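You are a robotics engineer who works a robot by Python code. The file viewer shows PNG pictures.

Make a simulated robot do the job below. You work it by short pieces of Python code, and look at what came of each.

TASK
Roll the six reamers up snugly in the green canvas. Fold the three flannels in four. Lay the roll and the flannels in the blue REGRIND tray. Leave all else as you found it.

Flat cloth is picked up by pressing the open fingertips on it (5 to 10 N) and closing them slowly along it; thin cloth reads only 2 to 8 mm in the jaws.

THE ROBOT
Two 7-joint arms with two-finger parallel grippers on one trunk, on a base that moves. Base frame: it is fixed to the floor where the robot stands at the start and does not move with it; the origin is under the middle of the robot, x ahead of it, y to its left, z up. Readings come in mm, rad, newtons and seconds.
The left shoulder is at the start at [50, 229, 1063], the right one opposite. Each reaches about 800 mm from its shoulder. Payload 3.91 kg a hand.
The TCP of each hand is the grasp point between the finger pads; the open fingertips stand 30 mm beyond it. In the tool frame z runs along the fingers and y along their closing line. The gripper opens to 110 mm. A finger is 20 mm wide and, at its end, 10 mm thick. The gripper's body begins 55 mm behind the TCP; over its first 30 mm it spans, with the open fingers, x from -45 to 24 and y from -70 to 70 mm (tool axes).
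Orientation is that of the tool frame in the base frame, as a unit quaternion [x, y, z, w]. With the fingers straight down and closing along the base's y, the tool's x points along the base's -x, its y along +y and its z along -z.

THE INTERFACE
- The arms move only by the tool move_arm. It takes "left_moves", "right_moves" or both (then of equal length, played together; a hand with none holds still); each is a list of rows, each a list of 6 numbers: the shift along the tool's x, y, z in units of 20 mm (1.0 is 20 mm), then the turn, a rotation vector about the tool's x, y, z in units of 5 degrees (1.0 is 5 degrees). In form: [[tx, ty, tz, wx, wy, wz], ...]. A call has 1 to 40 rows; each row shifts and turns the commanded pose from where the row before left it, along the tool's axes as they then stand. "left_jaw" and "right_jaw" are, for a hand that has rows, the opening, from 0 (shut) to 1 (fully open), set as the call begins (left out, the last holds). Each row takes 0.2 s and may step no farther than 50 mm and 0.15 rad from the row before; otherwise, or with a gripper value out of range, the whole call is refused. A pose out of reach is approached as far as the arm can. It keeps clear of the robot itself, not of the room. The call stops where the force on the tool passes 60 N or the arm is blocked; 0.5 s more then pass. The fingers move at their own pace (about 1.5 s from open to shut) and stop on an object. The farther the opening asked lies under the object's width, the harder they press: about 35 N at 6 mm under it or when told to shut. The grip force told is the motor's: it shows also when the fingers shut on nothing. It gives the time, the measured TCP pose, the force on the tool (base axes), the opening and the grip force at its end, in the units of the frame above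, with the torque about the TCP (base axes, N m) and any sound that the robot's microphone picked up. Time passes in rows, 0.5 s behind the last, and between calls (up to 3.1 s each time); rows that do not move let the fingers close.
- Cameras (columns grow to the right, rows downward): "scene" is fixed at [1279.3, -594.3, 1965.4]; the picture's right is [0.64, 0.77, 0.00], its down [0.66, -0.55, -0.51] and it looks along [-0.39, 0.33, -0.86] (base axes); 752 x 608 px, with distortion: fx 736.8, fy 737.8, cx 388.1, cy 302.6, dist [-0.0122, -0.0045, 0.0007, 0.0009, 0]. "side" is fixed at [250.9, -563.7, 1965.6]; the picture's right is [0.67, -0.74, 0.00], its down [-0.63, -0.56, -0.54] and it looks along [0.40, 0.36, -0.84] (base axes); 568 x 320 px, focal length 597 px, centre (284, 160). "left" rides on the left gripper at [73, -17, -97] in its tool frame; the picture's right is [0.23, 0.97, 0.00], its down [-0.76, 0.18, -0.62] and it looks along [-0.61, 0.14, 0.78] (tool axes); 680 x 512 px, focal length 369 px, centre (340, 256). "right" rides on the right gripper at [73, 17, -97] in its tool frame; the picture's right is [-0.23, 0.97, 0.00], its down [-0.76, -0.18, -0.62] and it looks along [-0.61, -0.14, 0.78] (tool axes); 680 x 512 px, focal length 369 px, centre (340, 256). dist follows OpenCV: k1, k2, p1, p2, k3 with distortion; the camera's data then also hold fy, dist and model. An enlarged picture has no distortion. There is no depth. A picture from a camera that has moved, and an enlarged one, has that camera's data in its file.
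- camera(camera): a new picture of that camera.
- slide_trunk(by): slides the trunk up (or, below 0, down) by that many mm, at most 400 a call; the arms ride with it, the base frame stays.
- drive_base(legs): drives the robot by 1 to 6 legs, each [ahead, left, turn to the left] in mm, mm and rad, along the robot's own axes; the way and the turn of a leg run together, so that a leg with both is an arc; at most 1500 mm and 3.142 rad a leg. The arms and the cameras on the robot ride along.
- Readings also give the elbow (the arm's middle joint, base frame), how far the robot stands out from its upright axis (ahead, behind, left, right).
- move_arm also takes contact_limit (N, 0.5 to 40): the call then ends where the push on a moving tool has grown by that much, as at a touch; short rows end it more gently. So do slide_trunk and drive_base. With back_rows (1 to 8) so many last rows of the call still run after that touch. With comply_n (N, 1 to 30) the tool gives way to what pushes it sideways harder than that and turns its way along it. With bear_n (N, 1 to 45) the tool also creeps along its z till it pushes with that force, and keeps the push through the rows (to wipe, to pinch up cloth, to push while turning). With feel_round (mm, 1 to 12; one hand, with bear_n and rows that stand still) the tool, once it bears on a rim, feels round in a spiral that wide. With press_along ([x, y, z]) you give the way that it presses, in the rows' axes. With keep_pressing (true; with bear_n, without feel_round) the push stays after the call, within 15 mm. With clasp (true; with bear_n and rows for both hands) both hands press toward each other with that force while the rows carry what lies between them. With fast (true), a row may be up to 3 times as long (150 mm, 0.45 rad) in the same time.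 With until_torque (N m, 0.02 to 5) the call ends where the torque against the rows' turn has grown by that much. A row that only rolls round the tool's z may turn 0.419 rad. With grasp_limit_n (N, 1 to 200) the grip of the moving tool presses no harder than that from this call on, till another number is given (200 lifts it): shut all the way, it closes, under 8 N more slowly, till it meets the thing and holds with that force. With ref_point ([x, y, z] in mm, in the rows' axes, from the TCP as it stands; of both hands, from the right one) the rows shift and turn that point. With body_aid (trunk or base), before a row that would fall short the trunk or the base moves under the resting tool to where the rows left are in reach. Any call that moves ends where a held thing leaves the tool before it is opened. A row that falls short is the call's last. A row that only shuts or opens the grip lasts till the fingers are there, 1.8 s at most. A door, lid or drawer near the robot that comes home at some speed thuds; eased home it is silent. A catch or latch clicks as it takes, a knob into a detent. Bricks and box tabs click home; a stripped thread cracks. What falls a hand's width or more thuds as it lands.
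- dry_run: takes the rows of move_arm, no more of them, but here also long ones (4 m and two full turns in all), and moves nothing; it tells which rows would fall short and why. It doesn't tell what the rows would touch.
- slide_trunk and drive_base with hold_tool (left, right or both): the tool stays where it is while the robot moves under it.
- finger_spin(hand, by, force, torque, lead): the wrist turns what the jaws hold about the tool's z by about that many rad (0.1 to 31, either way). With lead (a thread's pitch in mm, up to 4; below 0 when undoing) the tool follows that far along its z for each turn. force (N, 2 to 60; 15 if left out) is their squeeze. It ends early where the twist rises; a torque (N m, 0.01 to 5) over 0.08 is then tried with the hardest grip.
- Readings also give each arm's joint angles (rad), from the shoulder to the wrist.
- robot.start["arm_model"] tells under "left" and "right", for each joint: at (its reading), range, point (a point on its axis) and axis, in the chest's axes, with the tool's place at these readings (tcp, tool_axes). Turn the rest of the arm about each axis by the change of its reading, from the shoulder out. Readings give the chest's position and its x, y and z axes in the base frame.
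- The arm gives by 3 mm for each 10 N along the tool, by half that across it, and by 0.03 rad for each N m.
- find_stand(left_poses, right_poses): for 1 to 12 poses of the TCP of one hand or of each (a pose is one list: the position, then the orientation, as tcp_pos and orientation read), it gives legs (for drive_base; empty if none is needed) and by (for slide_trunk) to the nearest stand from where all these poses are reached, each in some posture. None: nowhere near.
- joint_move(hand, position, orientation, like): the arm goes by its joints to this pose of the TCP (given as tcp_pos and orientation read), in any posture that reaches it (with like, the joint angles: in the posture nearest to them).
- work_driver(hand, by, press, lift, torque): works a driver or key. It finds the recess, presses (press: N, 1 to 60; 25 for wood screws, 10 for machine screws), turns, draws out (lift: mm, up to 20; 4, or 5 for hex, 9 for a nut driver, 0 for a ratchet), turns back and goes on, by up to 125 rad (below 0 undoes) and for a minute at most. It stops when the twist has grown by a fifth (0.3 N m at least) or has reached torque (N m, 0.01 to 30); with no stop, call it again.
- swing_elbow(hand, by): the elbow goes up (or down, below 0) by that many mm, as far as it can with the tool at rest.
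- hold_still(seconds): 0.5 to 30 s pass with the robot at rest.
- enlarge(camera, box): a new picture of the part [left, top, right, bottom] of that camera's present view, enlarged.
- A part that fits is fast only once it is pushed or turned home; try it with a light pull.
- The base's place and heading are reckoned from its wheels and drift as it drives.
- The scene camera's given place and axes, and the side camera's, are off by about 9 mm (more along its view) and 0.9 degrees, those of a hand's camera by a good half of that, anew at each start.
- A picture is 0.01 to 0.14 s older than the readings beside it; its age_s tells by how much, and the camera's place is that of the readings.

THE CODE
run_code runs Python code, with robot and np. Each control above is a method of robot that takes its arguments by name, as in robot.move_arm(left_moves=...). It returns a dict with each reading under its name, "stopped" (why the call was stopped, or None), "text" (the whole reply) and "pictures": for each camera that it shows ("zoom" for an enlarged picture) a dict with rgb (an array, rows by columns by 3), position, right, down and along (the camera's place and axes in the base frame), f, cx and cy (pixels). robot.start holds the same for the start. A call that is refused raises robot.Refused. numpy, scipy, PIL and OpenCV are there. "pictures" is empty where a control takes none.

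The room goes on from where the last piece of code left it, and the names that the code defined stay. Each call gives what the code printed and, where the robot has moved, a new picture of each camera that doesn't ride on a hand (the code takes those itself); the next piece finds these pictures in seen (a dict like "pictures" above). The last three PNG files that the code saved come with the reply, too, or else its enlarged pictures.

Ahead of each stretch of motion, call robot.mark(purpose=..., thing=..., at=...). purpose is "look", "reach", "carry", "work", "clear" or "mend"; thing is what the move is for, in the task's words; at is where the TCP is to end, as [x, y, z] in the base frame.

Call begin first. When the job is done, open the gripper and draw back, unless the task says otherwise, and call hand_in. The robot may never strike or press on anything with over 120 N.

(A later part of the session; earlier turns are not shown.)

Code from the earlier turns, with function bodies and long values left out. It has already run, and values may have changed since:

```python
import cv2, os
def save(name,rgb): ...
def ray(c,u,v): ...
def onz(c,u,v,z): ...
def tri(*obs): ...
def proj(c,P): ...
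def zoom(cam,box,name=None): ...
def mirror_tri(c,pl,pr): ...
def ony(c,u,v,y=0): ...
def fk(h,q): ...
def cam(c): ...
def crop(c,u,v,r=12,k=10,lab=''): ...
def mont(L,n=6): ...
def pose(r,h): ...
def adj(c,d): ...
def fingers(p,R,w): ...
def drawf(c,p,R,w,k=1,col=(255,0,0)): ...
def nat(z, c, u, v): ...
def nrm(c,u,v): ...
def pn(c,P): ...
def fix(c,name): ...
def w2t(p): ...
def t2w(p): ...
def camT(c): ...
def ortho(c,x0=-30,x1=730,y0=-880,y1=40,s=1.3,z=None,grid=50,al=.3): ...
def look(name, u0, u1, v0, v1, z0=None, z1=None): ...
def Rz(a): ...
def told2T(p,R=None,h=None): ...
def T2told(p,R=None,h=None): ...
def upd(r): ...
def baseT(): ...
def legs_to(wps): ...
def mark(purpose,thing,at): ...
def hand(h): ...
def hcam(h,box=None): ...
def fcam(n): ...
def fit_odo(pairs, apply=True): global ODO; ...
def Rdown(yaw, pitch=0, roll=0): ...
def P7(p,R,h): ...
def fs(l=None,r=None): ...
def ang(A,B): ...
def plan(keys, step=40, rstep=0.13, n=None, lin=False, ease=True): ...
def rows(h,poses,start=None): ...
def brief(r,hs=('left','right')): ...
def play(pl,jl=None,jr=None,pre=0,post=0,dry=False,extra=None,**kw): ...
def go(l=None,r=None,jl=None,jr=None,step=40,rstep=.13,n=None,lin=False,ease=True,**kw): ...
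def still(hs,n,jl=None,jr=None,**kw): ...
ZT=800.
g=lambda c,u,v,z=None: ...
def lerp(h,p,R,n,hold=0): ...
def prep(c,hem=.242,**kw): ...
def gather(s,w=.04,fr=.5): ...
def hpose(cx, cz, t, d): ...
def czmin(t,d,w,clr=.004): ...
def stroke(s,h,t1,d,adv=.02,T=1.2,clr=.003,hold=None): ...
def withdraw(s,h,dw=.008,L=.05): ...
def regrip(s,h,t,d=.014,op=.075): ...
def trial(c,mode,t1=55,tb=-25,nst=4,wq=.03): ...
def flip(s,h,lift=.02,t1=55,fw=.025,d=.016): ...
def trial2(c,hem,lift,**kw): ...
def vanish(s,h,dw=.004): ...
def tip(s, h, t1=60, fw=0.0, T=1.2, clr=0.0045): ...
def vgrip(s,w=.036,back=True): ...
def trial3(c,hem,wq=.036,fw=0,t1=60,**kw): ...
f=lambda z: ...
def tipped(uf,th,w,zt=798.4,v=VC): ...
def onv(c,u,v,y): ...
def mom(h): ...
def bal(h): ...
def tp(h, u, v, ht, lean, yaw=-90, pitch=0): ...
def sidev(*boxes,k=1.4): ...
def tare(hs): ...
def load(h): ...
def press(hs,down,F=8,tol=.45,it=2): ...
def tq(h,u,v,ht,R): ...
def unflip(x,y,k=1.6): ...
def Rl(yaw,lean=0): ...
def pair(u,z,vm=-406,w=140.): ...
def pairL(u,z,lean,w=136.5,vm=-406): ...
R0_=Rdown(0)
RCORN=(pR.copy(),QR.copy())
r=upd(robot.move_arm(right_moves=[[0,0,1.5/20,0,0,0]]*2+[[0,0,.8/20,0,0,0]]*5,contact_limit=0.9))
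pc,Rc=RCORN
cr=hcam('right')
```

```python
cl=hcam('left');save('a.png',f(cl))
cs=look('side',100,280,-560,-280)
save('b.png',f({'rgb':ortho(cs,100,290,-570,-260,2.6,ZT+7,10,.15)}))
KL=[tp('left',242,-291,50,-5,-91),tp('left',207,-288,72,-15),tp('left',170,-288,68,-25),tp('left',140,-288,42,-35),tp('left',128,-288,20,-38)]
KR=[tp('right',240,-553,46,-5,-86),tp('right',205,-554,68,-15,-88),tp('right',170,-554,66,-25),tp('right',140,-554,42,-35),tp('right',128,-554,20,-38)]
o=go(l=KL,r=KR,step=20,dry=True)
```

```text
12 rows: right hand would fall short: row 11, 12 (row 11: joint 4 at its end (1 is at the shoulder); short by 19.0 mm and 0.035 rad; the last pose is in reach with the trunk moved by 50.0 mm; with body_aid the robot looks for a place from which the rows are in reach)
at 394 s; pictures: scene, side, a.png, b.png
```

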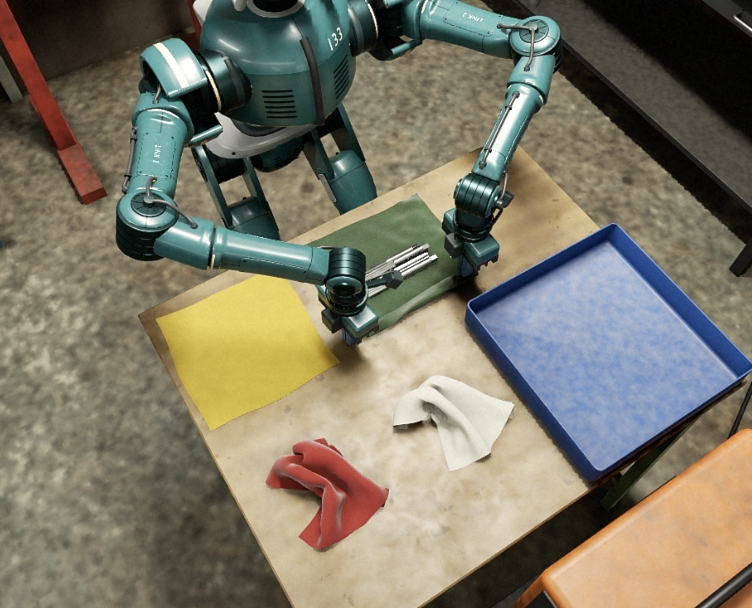

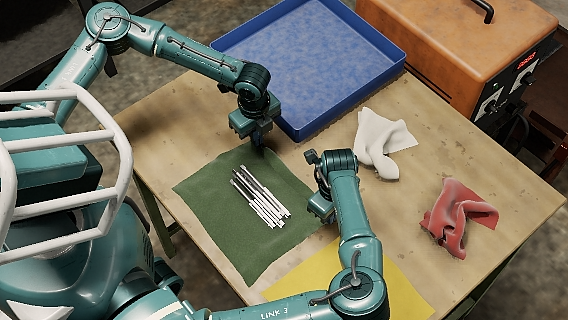

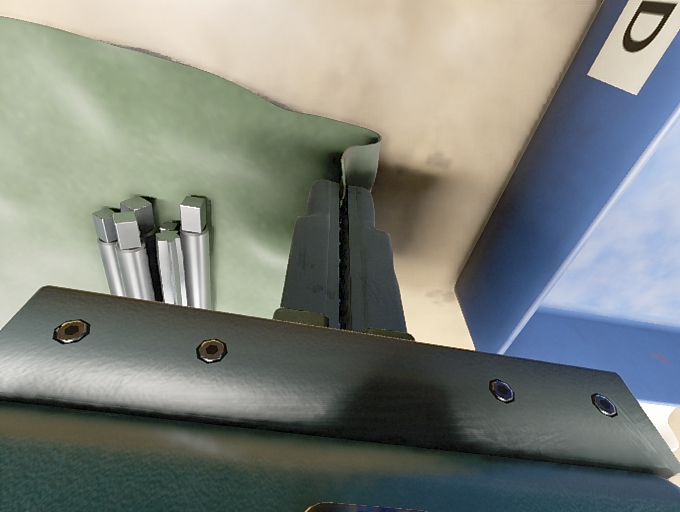

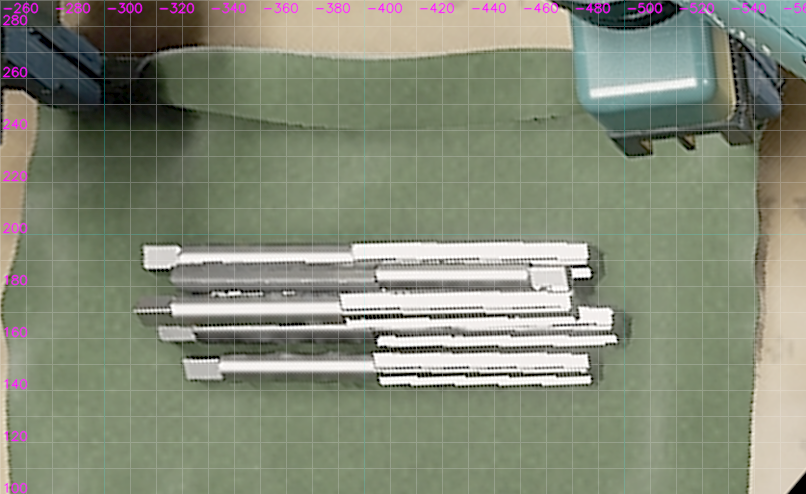

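```python
KL=[tp('left',242,-291,50,-5,-91),tp('left',207,-288,72,-12),tp('left',170,-288,68,-20),tp('left',140,-288,42,-26),tp('left',129,-288,20,-30)]
KR=[tp('right',240,-553,46,-4,-86),tp('right',205,-554,68,-10,-88),tp('right',170,-554,66,-15),tp('right',140,-554,42,-20),tp('right',129,-554,20,-22)]
o=go(l=KL,r=KR,step=16,dry=True)
if 'every row' in o['text']:
    mark('work','green canvas',KR[-1][0])
    go(l=KL,r=KR,step=16)
    save('a.png',np.hstack([f(hcam('left')),f(hcam('right'))]))
    save('b.png',f(look('scene',60,260,-580,-250)))
    save('c.png',sidev([180,140,320,260]))
```

```text
15 rows: every row is in reach
left [ 113.7 -288.   845. ] z [0.5, -0.0, -0.87] F [ 0.4 -1.8  0.3] w 1.5 g 34.6
right [ 117.6 -553.4  849. ] z [0.37, -0.0, -0.93] F [-0.3  1.4  0.3] w 1.8 g 35.1
t 397.0 ["left joints allow a turn about the tool's z of: [3.84, -3.316]", "right joints allow a turn about the tool's z of: [2.967, -3.316]", 'stops so far: 1']
at 397 s; pictures: scene, side, a.png, b.png, c.png
```

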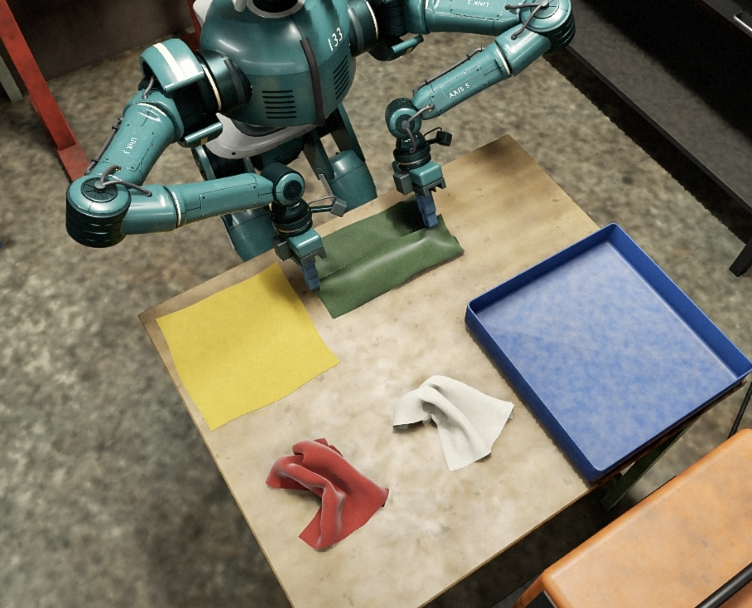

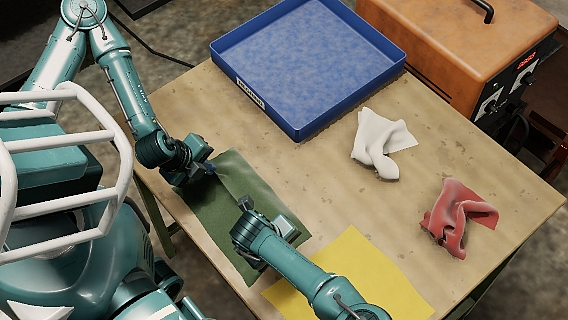

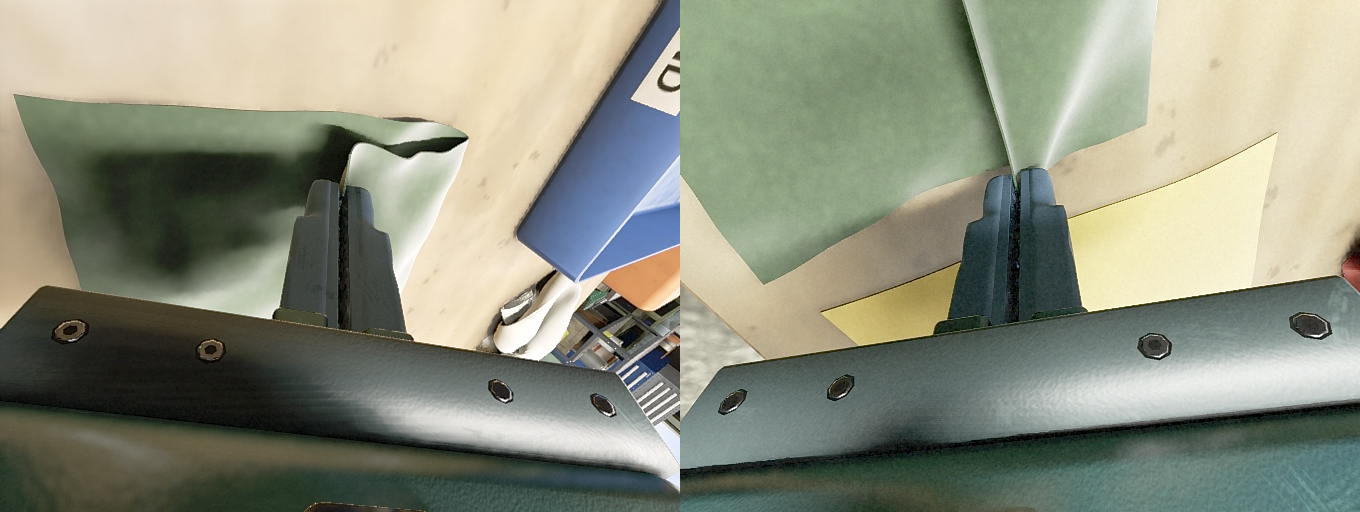

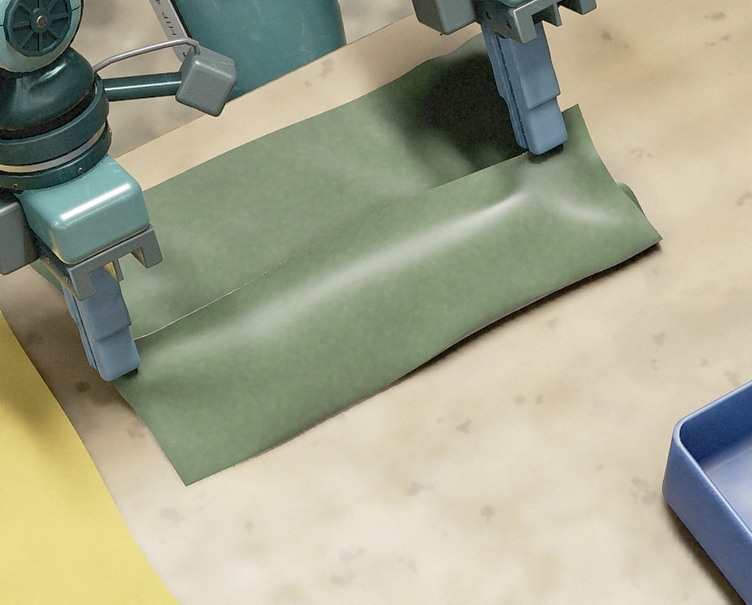

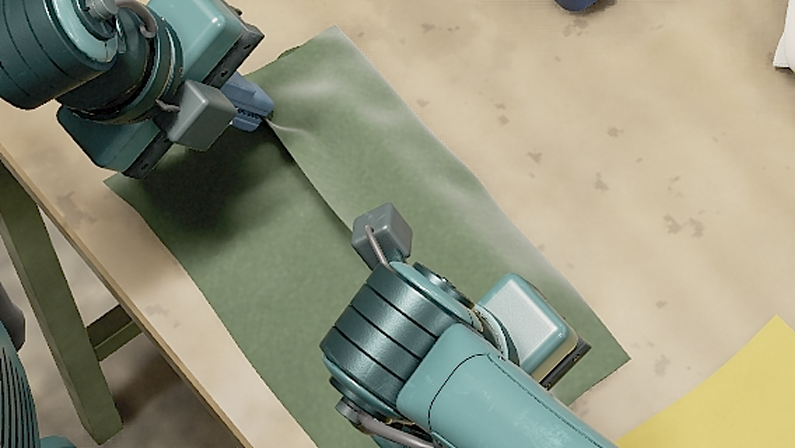

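```python
c1=look('scene',60,260,-580,-250);c2=look('side',60,260,-580,-250)
a=f({'rgb':ortho(c1,60,240,-580,-240,2.6,ZT+5,20,.15)});b=f({'rgb':ortho(c2,60,240,-580,-240,2.6,ZT+5,20,.15)})
save('a.png',np.vstack([a,b]))
```

```text
at 397 s; pictures: a.png
```

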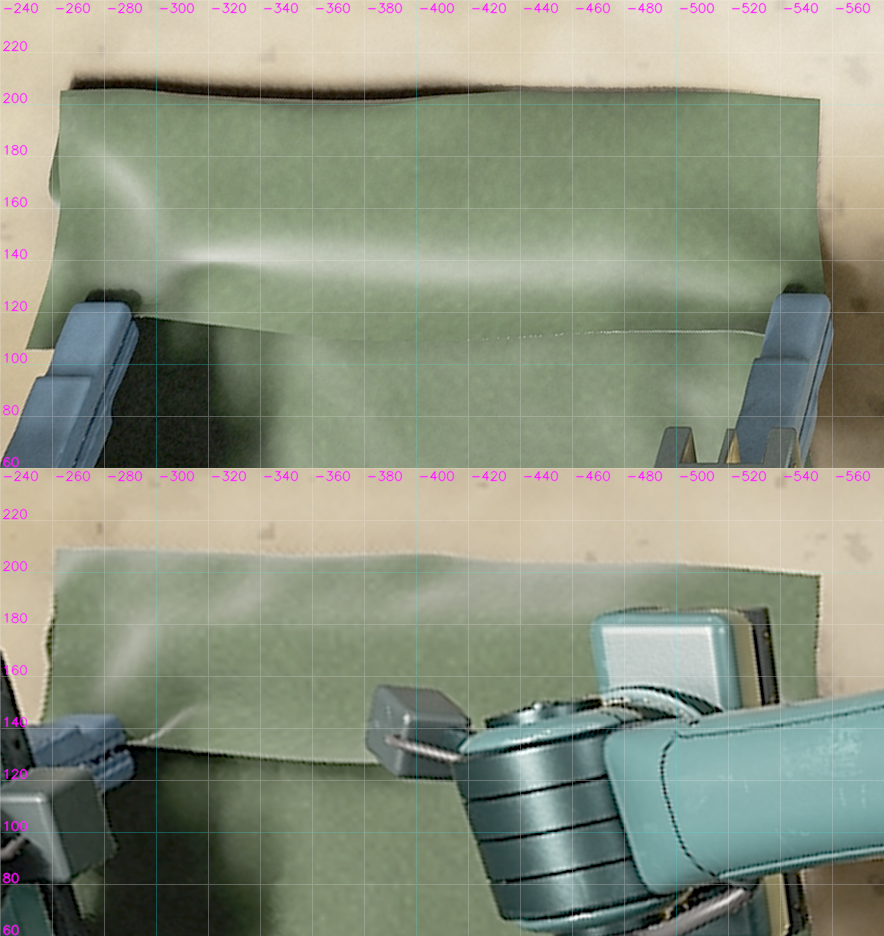

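```python
KL=[tp('left',124,-288,12,-30),tp('left',122,-288,5,-30)]
KR=[tp('right',124,-554,12,-22),tp('right',122,-554,5,-22)]
o=go(l=KL,r=KR,step=6,dry=True)
if 'every row' in o['text']:
    mark('work','green canvas',KR[-1][0])
    go(l=KL,r=KR,step=6)
    save('b.png',np.hstack([f(hcam('left')),f(hcam('right'))]))
    c1=look('scene',60,260,-580,-250);c2=look('side',60,260,-580,-250)
    a=f({'rgb':ortho(c1,60,240,-580,-240,2.6,ZT+5,20,.15)});b=f({'rgb':ortho(c2,60,240,-580,-240,2.6,ZT+5,20,.15)})
    save('a.png',np.vstack([a,b]));save('c.png',f(c1))
```

```text
4 rows: every row is in reach
left [ 107.5 -288.7  830.5] z [0.5, 0.0, -0.87] F [ 1.1 -2.2  2.2] w 1.5 g 35.2
right [ 110.1 -554.5  836.1] z [0.38, -0.0, -0.93] F [0.1 2.  0.5] w 1.8 g 34.9
t 398.1 ["left joints allow a turn about the tool's z of: [3.84, -3.316]", "right joints allow a turn about the tool's z of: [2.967, -3.491]", 'stops so far: 1']
at 398 s; pictures: scene, side, b.png, a.png, c.png
```

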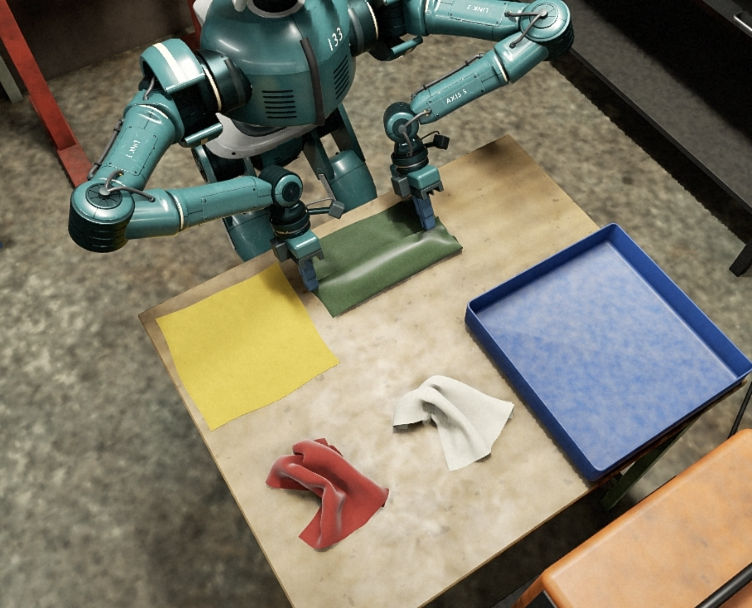

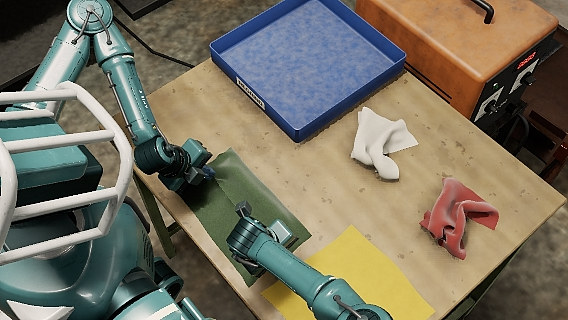

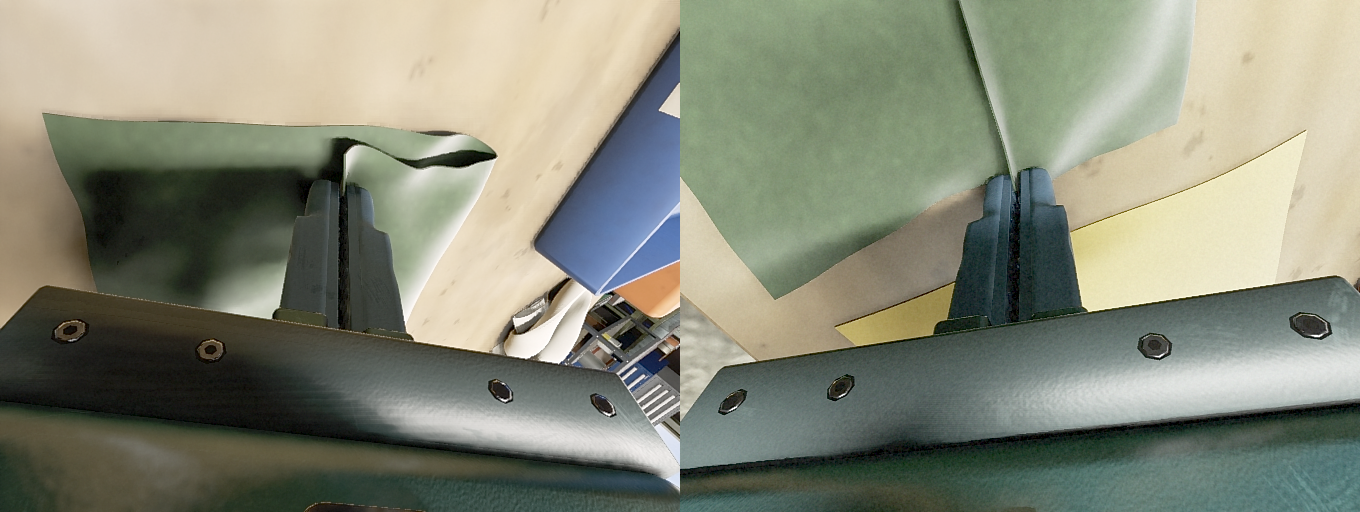

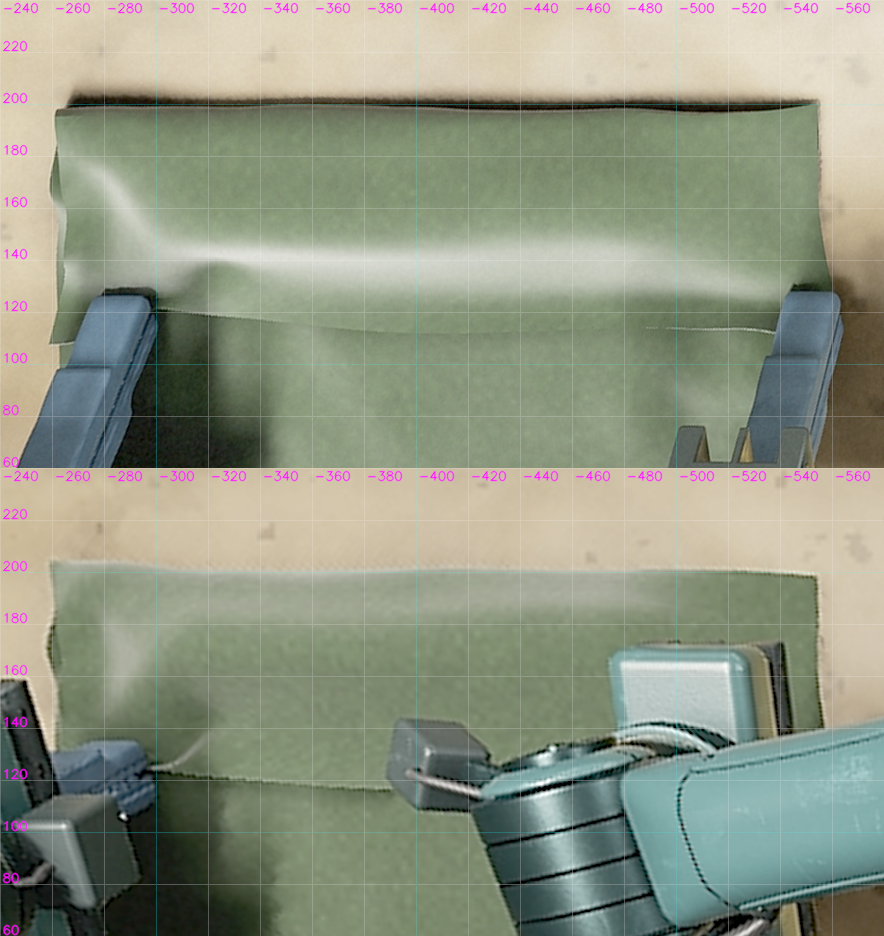

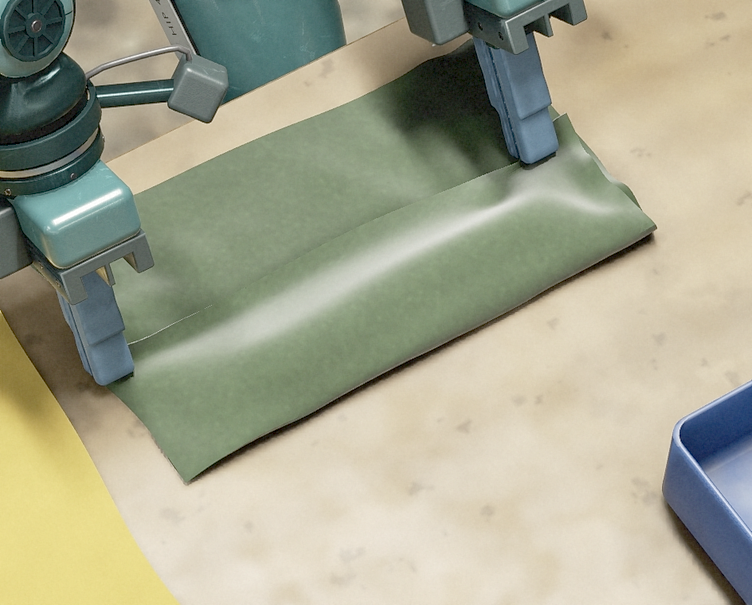

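```python
KL=[tp('left',134,-288,7.5,-30),tp('left',146,-288,6.5,-30)]
KR=[tp('right',134,-554,6,-24),tp('right',146,-554,4.5,-26)]
o=go(l=KL,r=KR,step=7,dry=True)
if 'every row' in o['text']:
    mark('work','green canvas',KR[-1][0])
    go(l=KL,r=KR,step=7)
    save('b.png',np.hstack([f(hcam('left')),f(hcam('right'))]))
    c1=look('scene',60,260,-580,-250);c2=look('side',60,260,-580,-250)
    a=f({'rgb':ortho(c1,60,240,-580,-240,2.6,ZT+5,20,.15)});b=f({'rgb':ortho(c2,60,240,-580,-240,2.6,ZT+5,20,.15)})
    save('a.png',np.vstack([a,b]));save('c.png',f(c1))
```

```text
4 rows: every row is in reach
left [ 129.6 -288.3  830.2] z [0.5, 0.0, -0.87] F [-0.9 -2.8  2. ] w 1.5 g 35.0
right [ 132.8 -553.6  834.5] z [0.44, 0.01, -0.9] F [-1.1  2.5  3. ] w 1.8 g 35.1
t 399.2 ["left joints allow a turn about the tool's z of: [3.665, -3.491]", "right joints allow a turn about the tool's z of: [3.491, -3.491]", 'stops so far: 1']
at 399 s; pictures: scene, side, b.png, a.png, c.png
```

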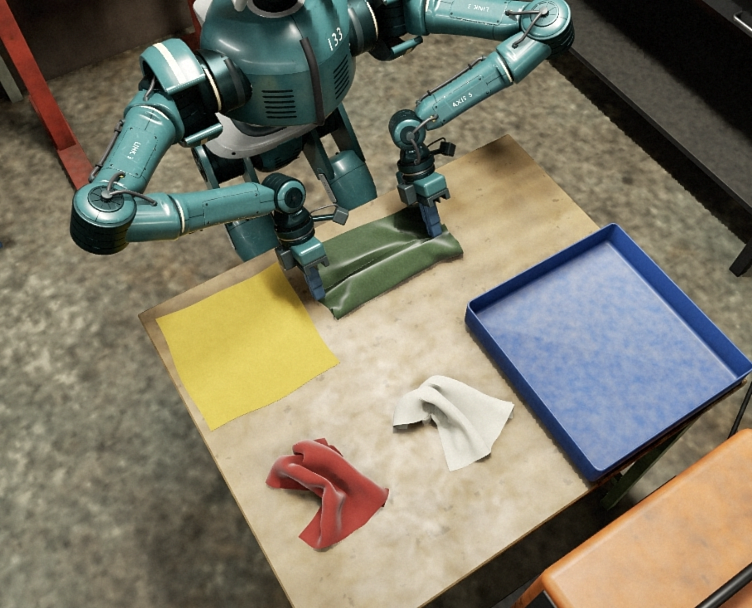

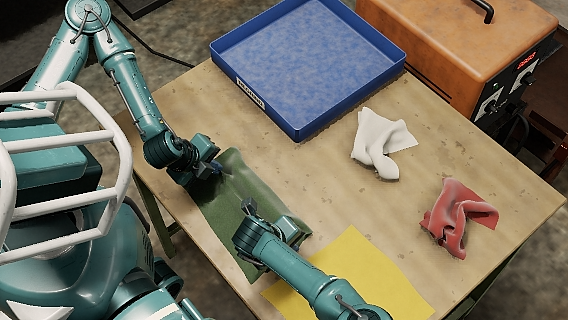

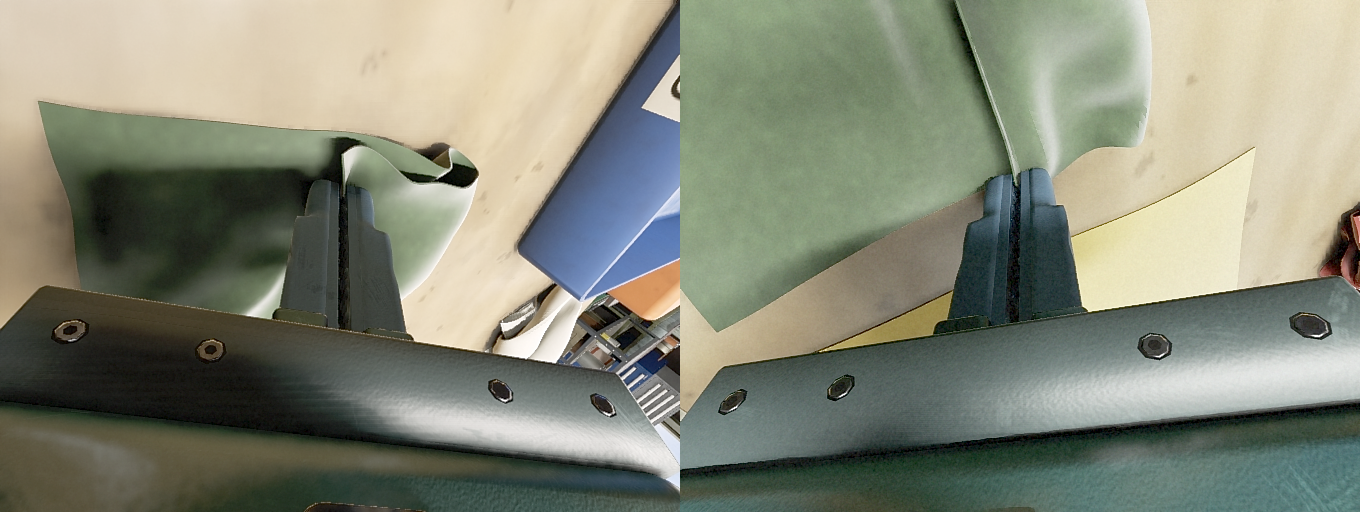

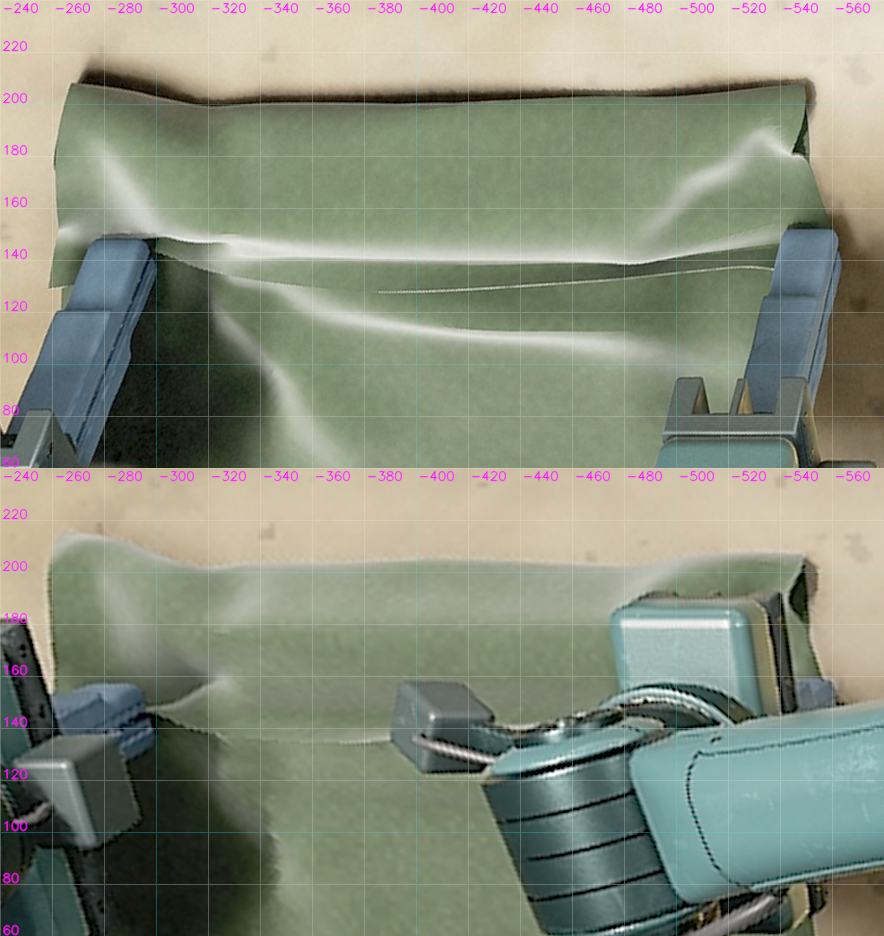

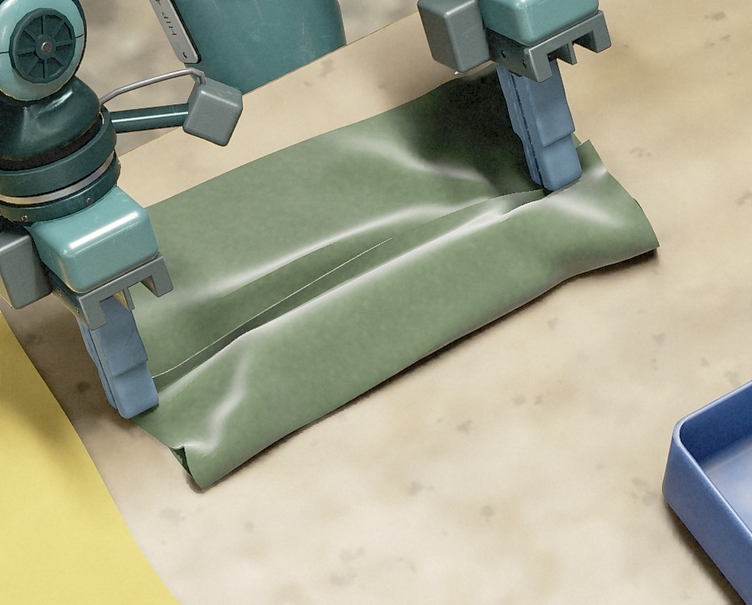

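```python
c1=look('scene',100,215,-560,-440);c2=look('side',100,215,-400,-255)
save('a.png',np.hstack([cv2.resize(f(c1),(752,608)),cv2.resize(f(c2),(1079,608))]))
zl=hcam('left',[310,90,510,240]);zr=hcam('right',[240,0,500,200])
save('b.png',np.hstack([f(zl),f(zr)]))
cl=hcam('left');cr=hcam('right')
save('c.png',np.hstack([f({'rgb':ortho(cl,20,230,-330,-240,4,ZT-1,10,.2)}),f({'rgb':ortho(cr,20,230,-580,-440,4,ZT+3,10,.2)})]))
print(c1['position'],c2['position'])
```

```text
[ 820.7 -840.5 1969.3] [-197.9 -939.7 1975.1]
at 399 s; pictures: a.png, b.png, c.png
```

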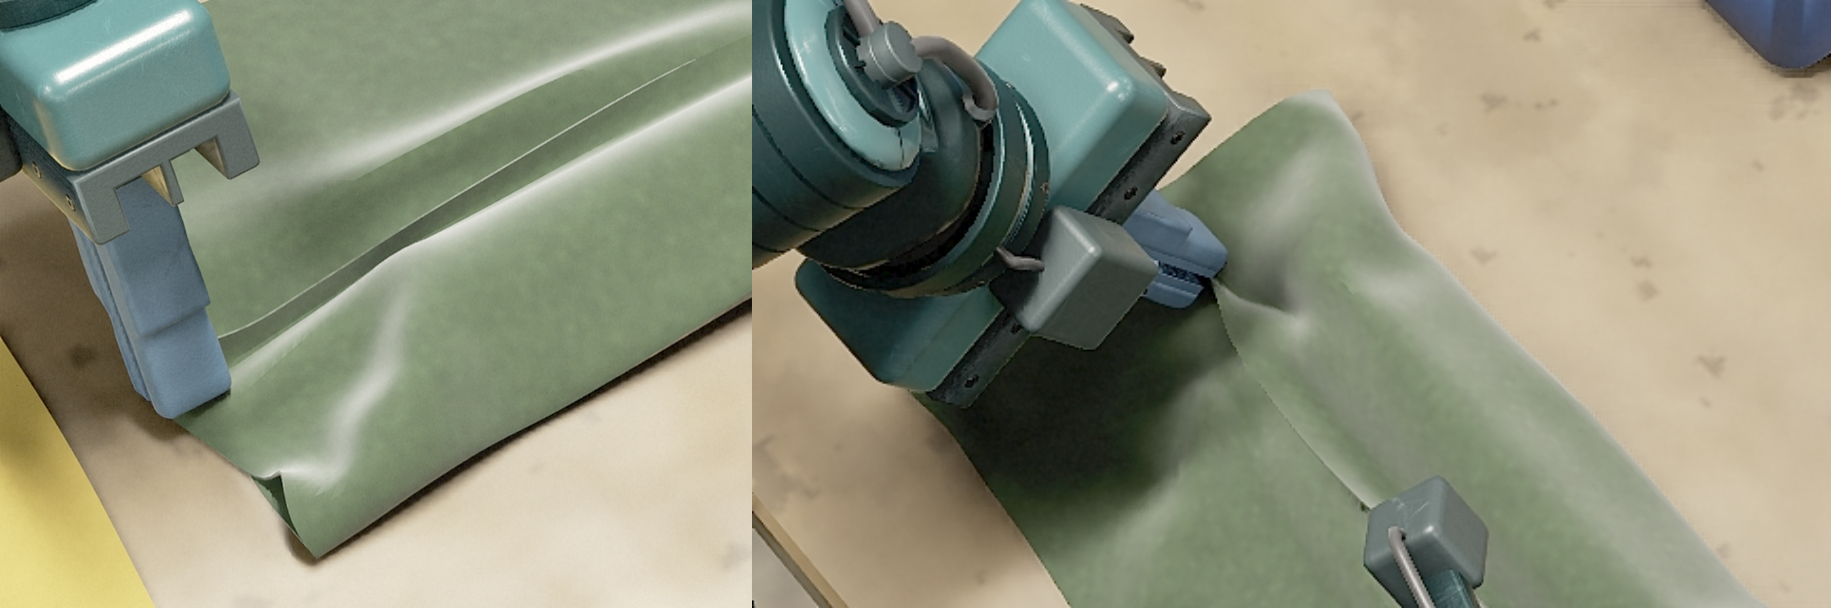

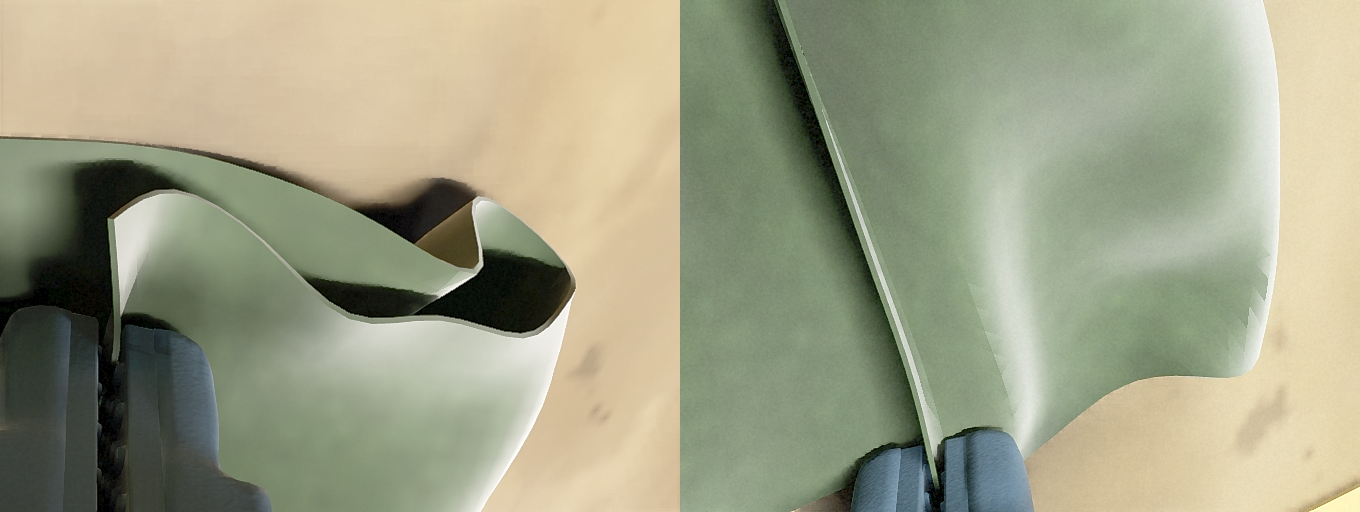

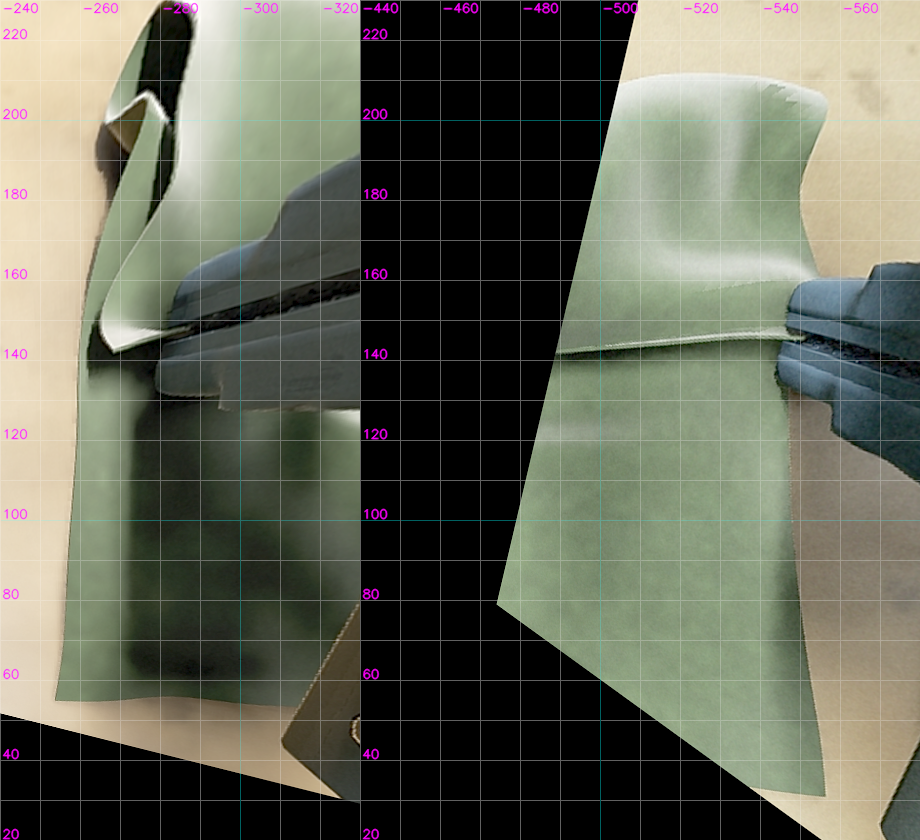

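```python
pl,Rl_=hand('left');pr,Rr_=hand('right')
mark('clear','green canvas',pr+[-8,-6,20])
play({'left':lerp('left',pl+[-1,0,4],Rl_,2,1),'right':lerp('right',pr+[-1,0,4],Rr_,2,1)},jl=12,jr=12)
KL=[(pl+[-14,2,30],Rl_),tq('left',95,-285,55,Rl(-50,-12)),tq('left',62,-287,34,Rl(0,0))]
KR=[(pr+[-10,-8,28],Rr_),tq('right',85,-548,55,Rl(-50,-10)),tq('right',42,-523,34,Rl(0,0))]
o=go(l=KL,r=KR,step=[20,30,30],rstep=.14,dry=True)
if 'every row' in o['text']:
    go(l=KL[:1],r=KR[:1],step=16,ease=False)
    mark('reach','green canvas',KR[-1][0])
    go(l=KL[1:],r=KR[1:],jl=42,jr=42,step=30,rstep=.14)
    cl=hcam('left');cr=hcam('right')
    save('a.png',np.hstack([f(cl),f(cr)]))
    save('b.png',np.hstack([f({'rgb':ortho(cl,0,230,-380,-220,3.5,ZT-1,10,.2)}),f({'rgb':ortho(cr,0,230,-600,-440,3.5,ZT+3,10,.2)})]))
    save('c.png',f(look('scene',20,240,-580,-250)))
```

```text
left [ 129.8 -287.2  834.3] z [0.5, 0.0, -0.87] F [ 0.4 -0.1  0. ] w 11.7 g 0.0
right [ 131.9 -554.1  837.5] z [0.44, 0.01, -0.9] F [-0.3 -0.   0.2] w 11.7 g 0.0
t 400.1 ["left joints allow a turn about the tool's z of: [3.665, -3.491]", "right joints allow a turn about the tool's z of: [3.491, -3.491]", 'stops so far: 1']
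16 rows: every row is in reach
left [ 115.4 -286.8  860.1] z [0.5, 0.0, -0.86] F [ 0.4 -0.5  0. ] w 11.7 g 0.0
right [ 123.2 -561.4  862.5] z [0.44, 0.01, -0.9] F [-0.1 -0.1  0.3] w 11.7 g 0.2
t 401.1 ["left joints allow a turn about the tool's z of: [3.84, -3.142]", "right joints allow a turn about the tool's z of: [2.967, -3.316]", 'stops so far: 1']
left [  62.1 -286.3  862.2] z [0.01, 0.0, -1.0] F [0.3 0.1 0.5] w 41.7 g 0.1
right [  42.1 -522.8  866.6] z [0.0, -0.0, -1.0] F [-0.1 -0.1  0.2] w 41.7 g 0.1
t 404.4 ["left joints allow a turn about the tool's z of: [4.538, -1.396]", "right joints allow a turn about the tool's z of: [4.712, -1.396]", 'stops so far: 1']
at 404 s; pictures: scene, side, a.png, b.png, c.png
```

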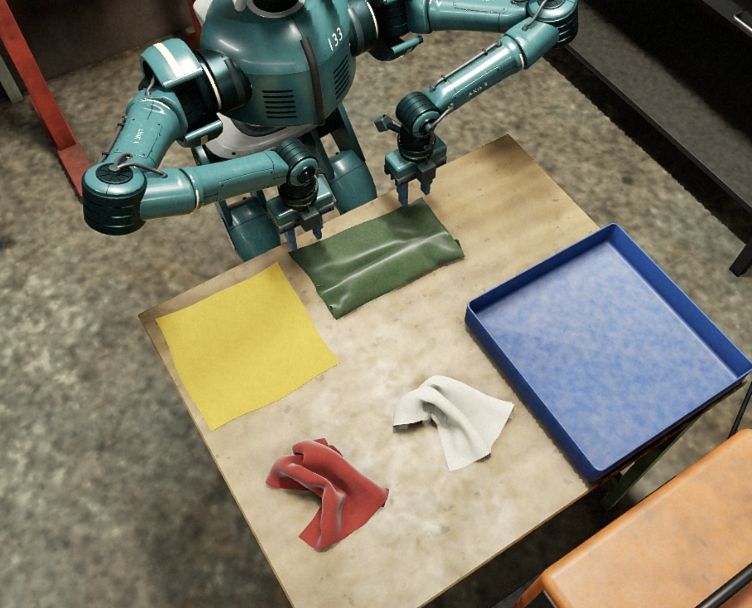

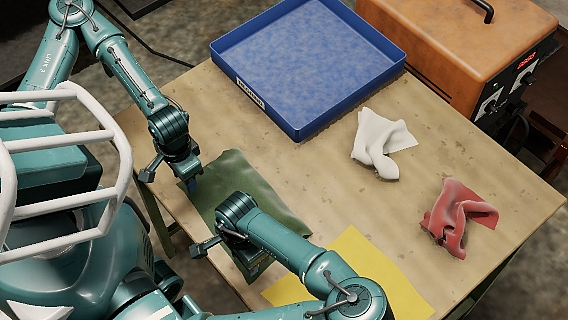

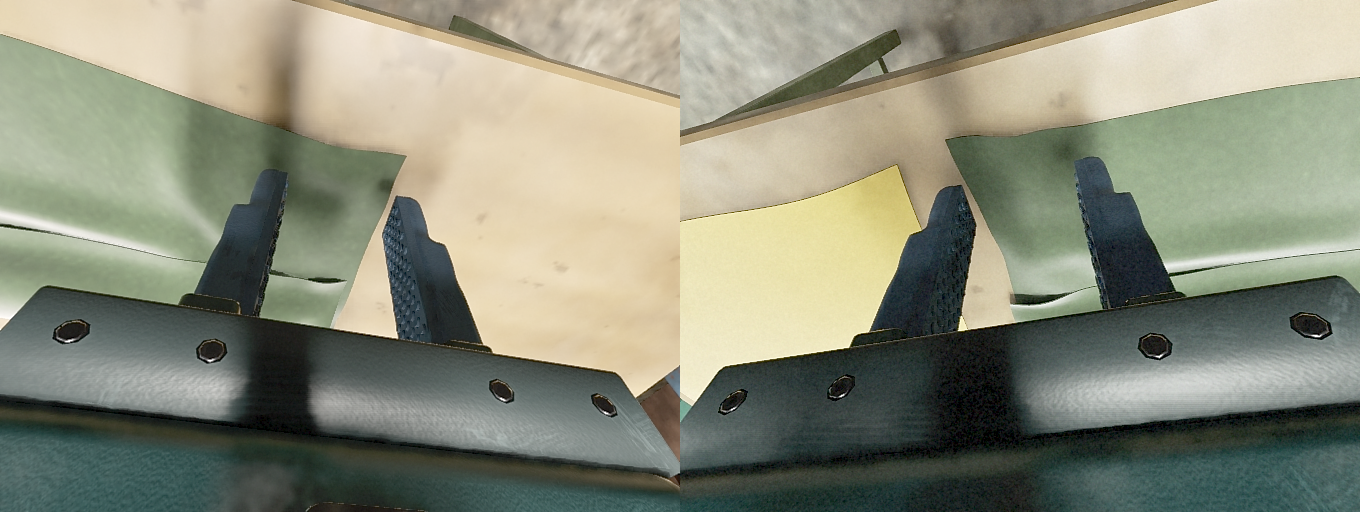

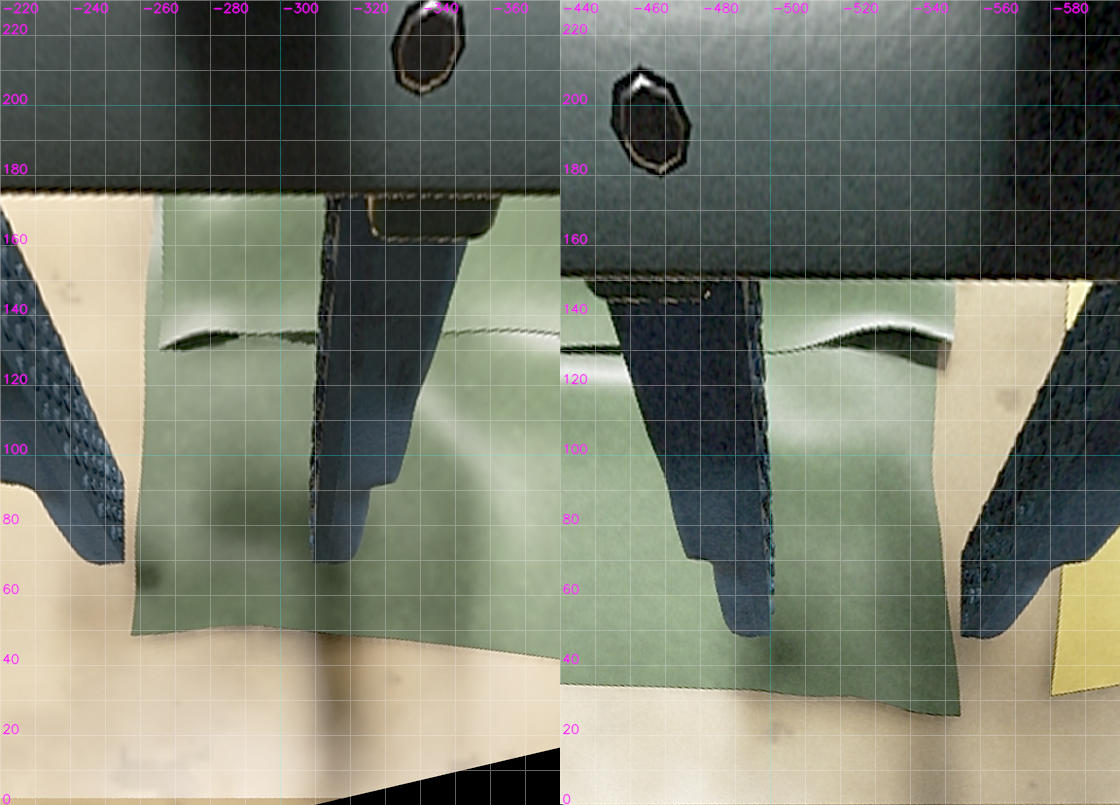

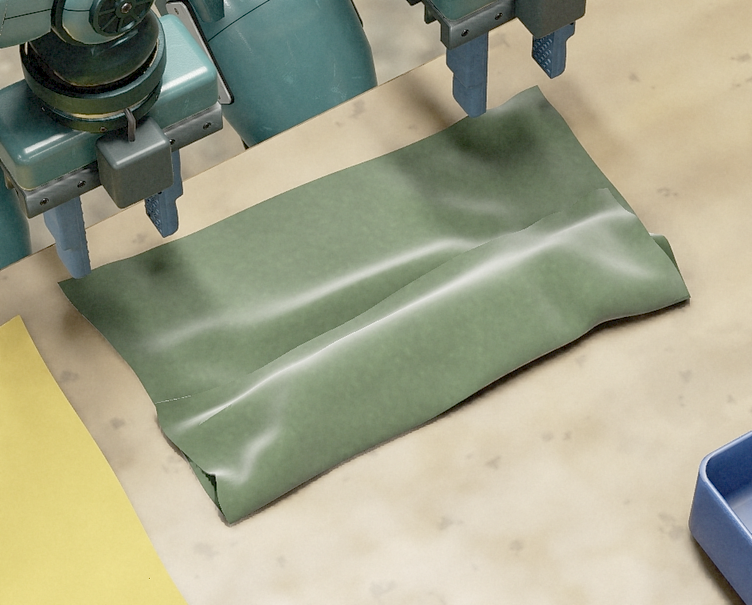

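```python
go(l=[tq('left',58,-289,4,R0_)],r=[tq('right',37,-522,4,R0_)],step=14)
mark('work','green canvas',tq('right',37,-507,0,R0_)[0])
press(['left','right'],5,F=8)
def sh(d): return [[0,d*a/20,0,0,0,0] for a in(.5,.35,.15)]+[[0]*6]*4
r=upd(robot.move_arm(left_moves=sh(-15),right_moves=sh(15),left_jaw=0,right_jaw=0,bear_n=8));brief(r)
cl=hcam('left');cr=hcam('right')
save('a.png',np.hstack([f(cl),f(cr)]))
save('c.png',f(look('scene',20,240,-580,-250)))
```

```text
left [  57.4 -289.   832.2] z [0.0, -0.0, -1.0] F [0.3 0.2 0.4] w 41.7 g 0.0
right [  36.7 -522.   836.6] z [0.0, 0.0, -1.0] F [-0.2 -0.1  0.3] w 41.7 g 0.1
t 405.5 ["left joints allow a turn about the tool's z of: [4.538, -1.396]", "right joints allow a turn about the tool's z of: [4.363, -1.571]", 'stops so far: 1']
left [  57.4 -289.8  829.1] z [-0.0, -0.01, -1.0] F [-0.6  2.2  9.9] w 41.4 g 0.1
right [  36.7 -521.7  832.6] z [0.0, 0.0, -1.0] F [ 0.3 -1.3  5.5] w 41.7 g 0.0
t 406.8 ["left joints allow a turn about the tool's z of: [4.538, -1.396]", "right joints allow a turn about the tool's z of: [4.363, -1.571]", 'stops so far: 1']
left balance 0.67 N 9.5 corr 0.28
right balance -0.22 N 5.2 corr 0
left balance 0.28 N 7.7 corr 0
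right balance -0.42 N 8.4 corr 0
left [  58.  -304.3  829.1] z [-0.0, -0.0, -1.0] F [0.5 1.8 7.8] w 2.4 g 9.7
right [  36.6 -507.1  832.5] z [0.0, -0.0, -1.0] F [-0.3 -2.1  8.4] w 3.0 g 5.0
t 409.6 ["left joints allow a turn about the tool's z of: [4.538, -1.222]", "right joints allow a turn about the tool's z of: [4.363, -1.571]", 'stops so far: 1']
at 410 s; pictures: scene, side, a.png, c.png
```

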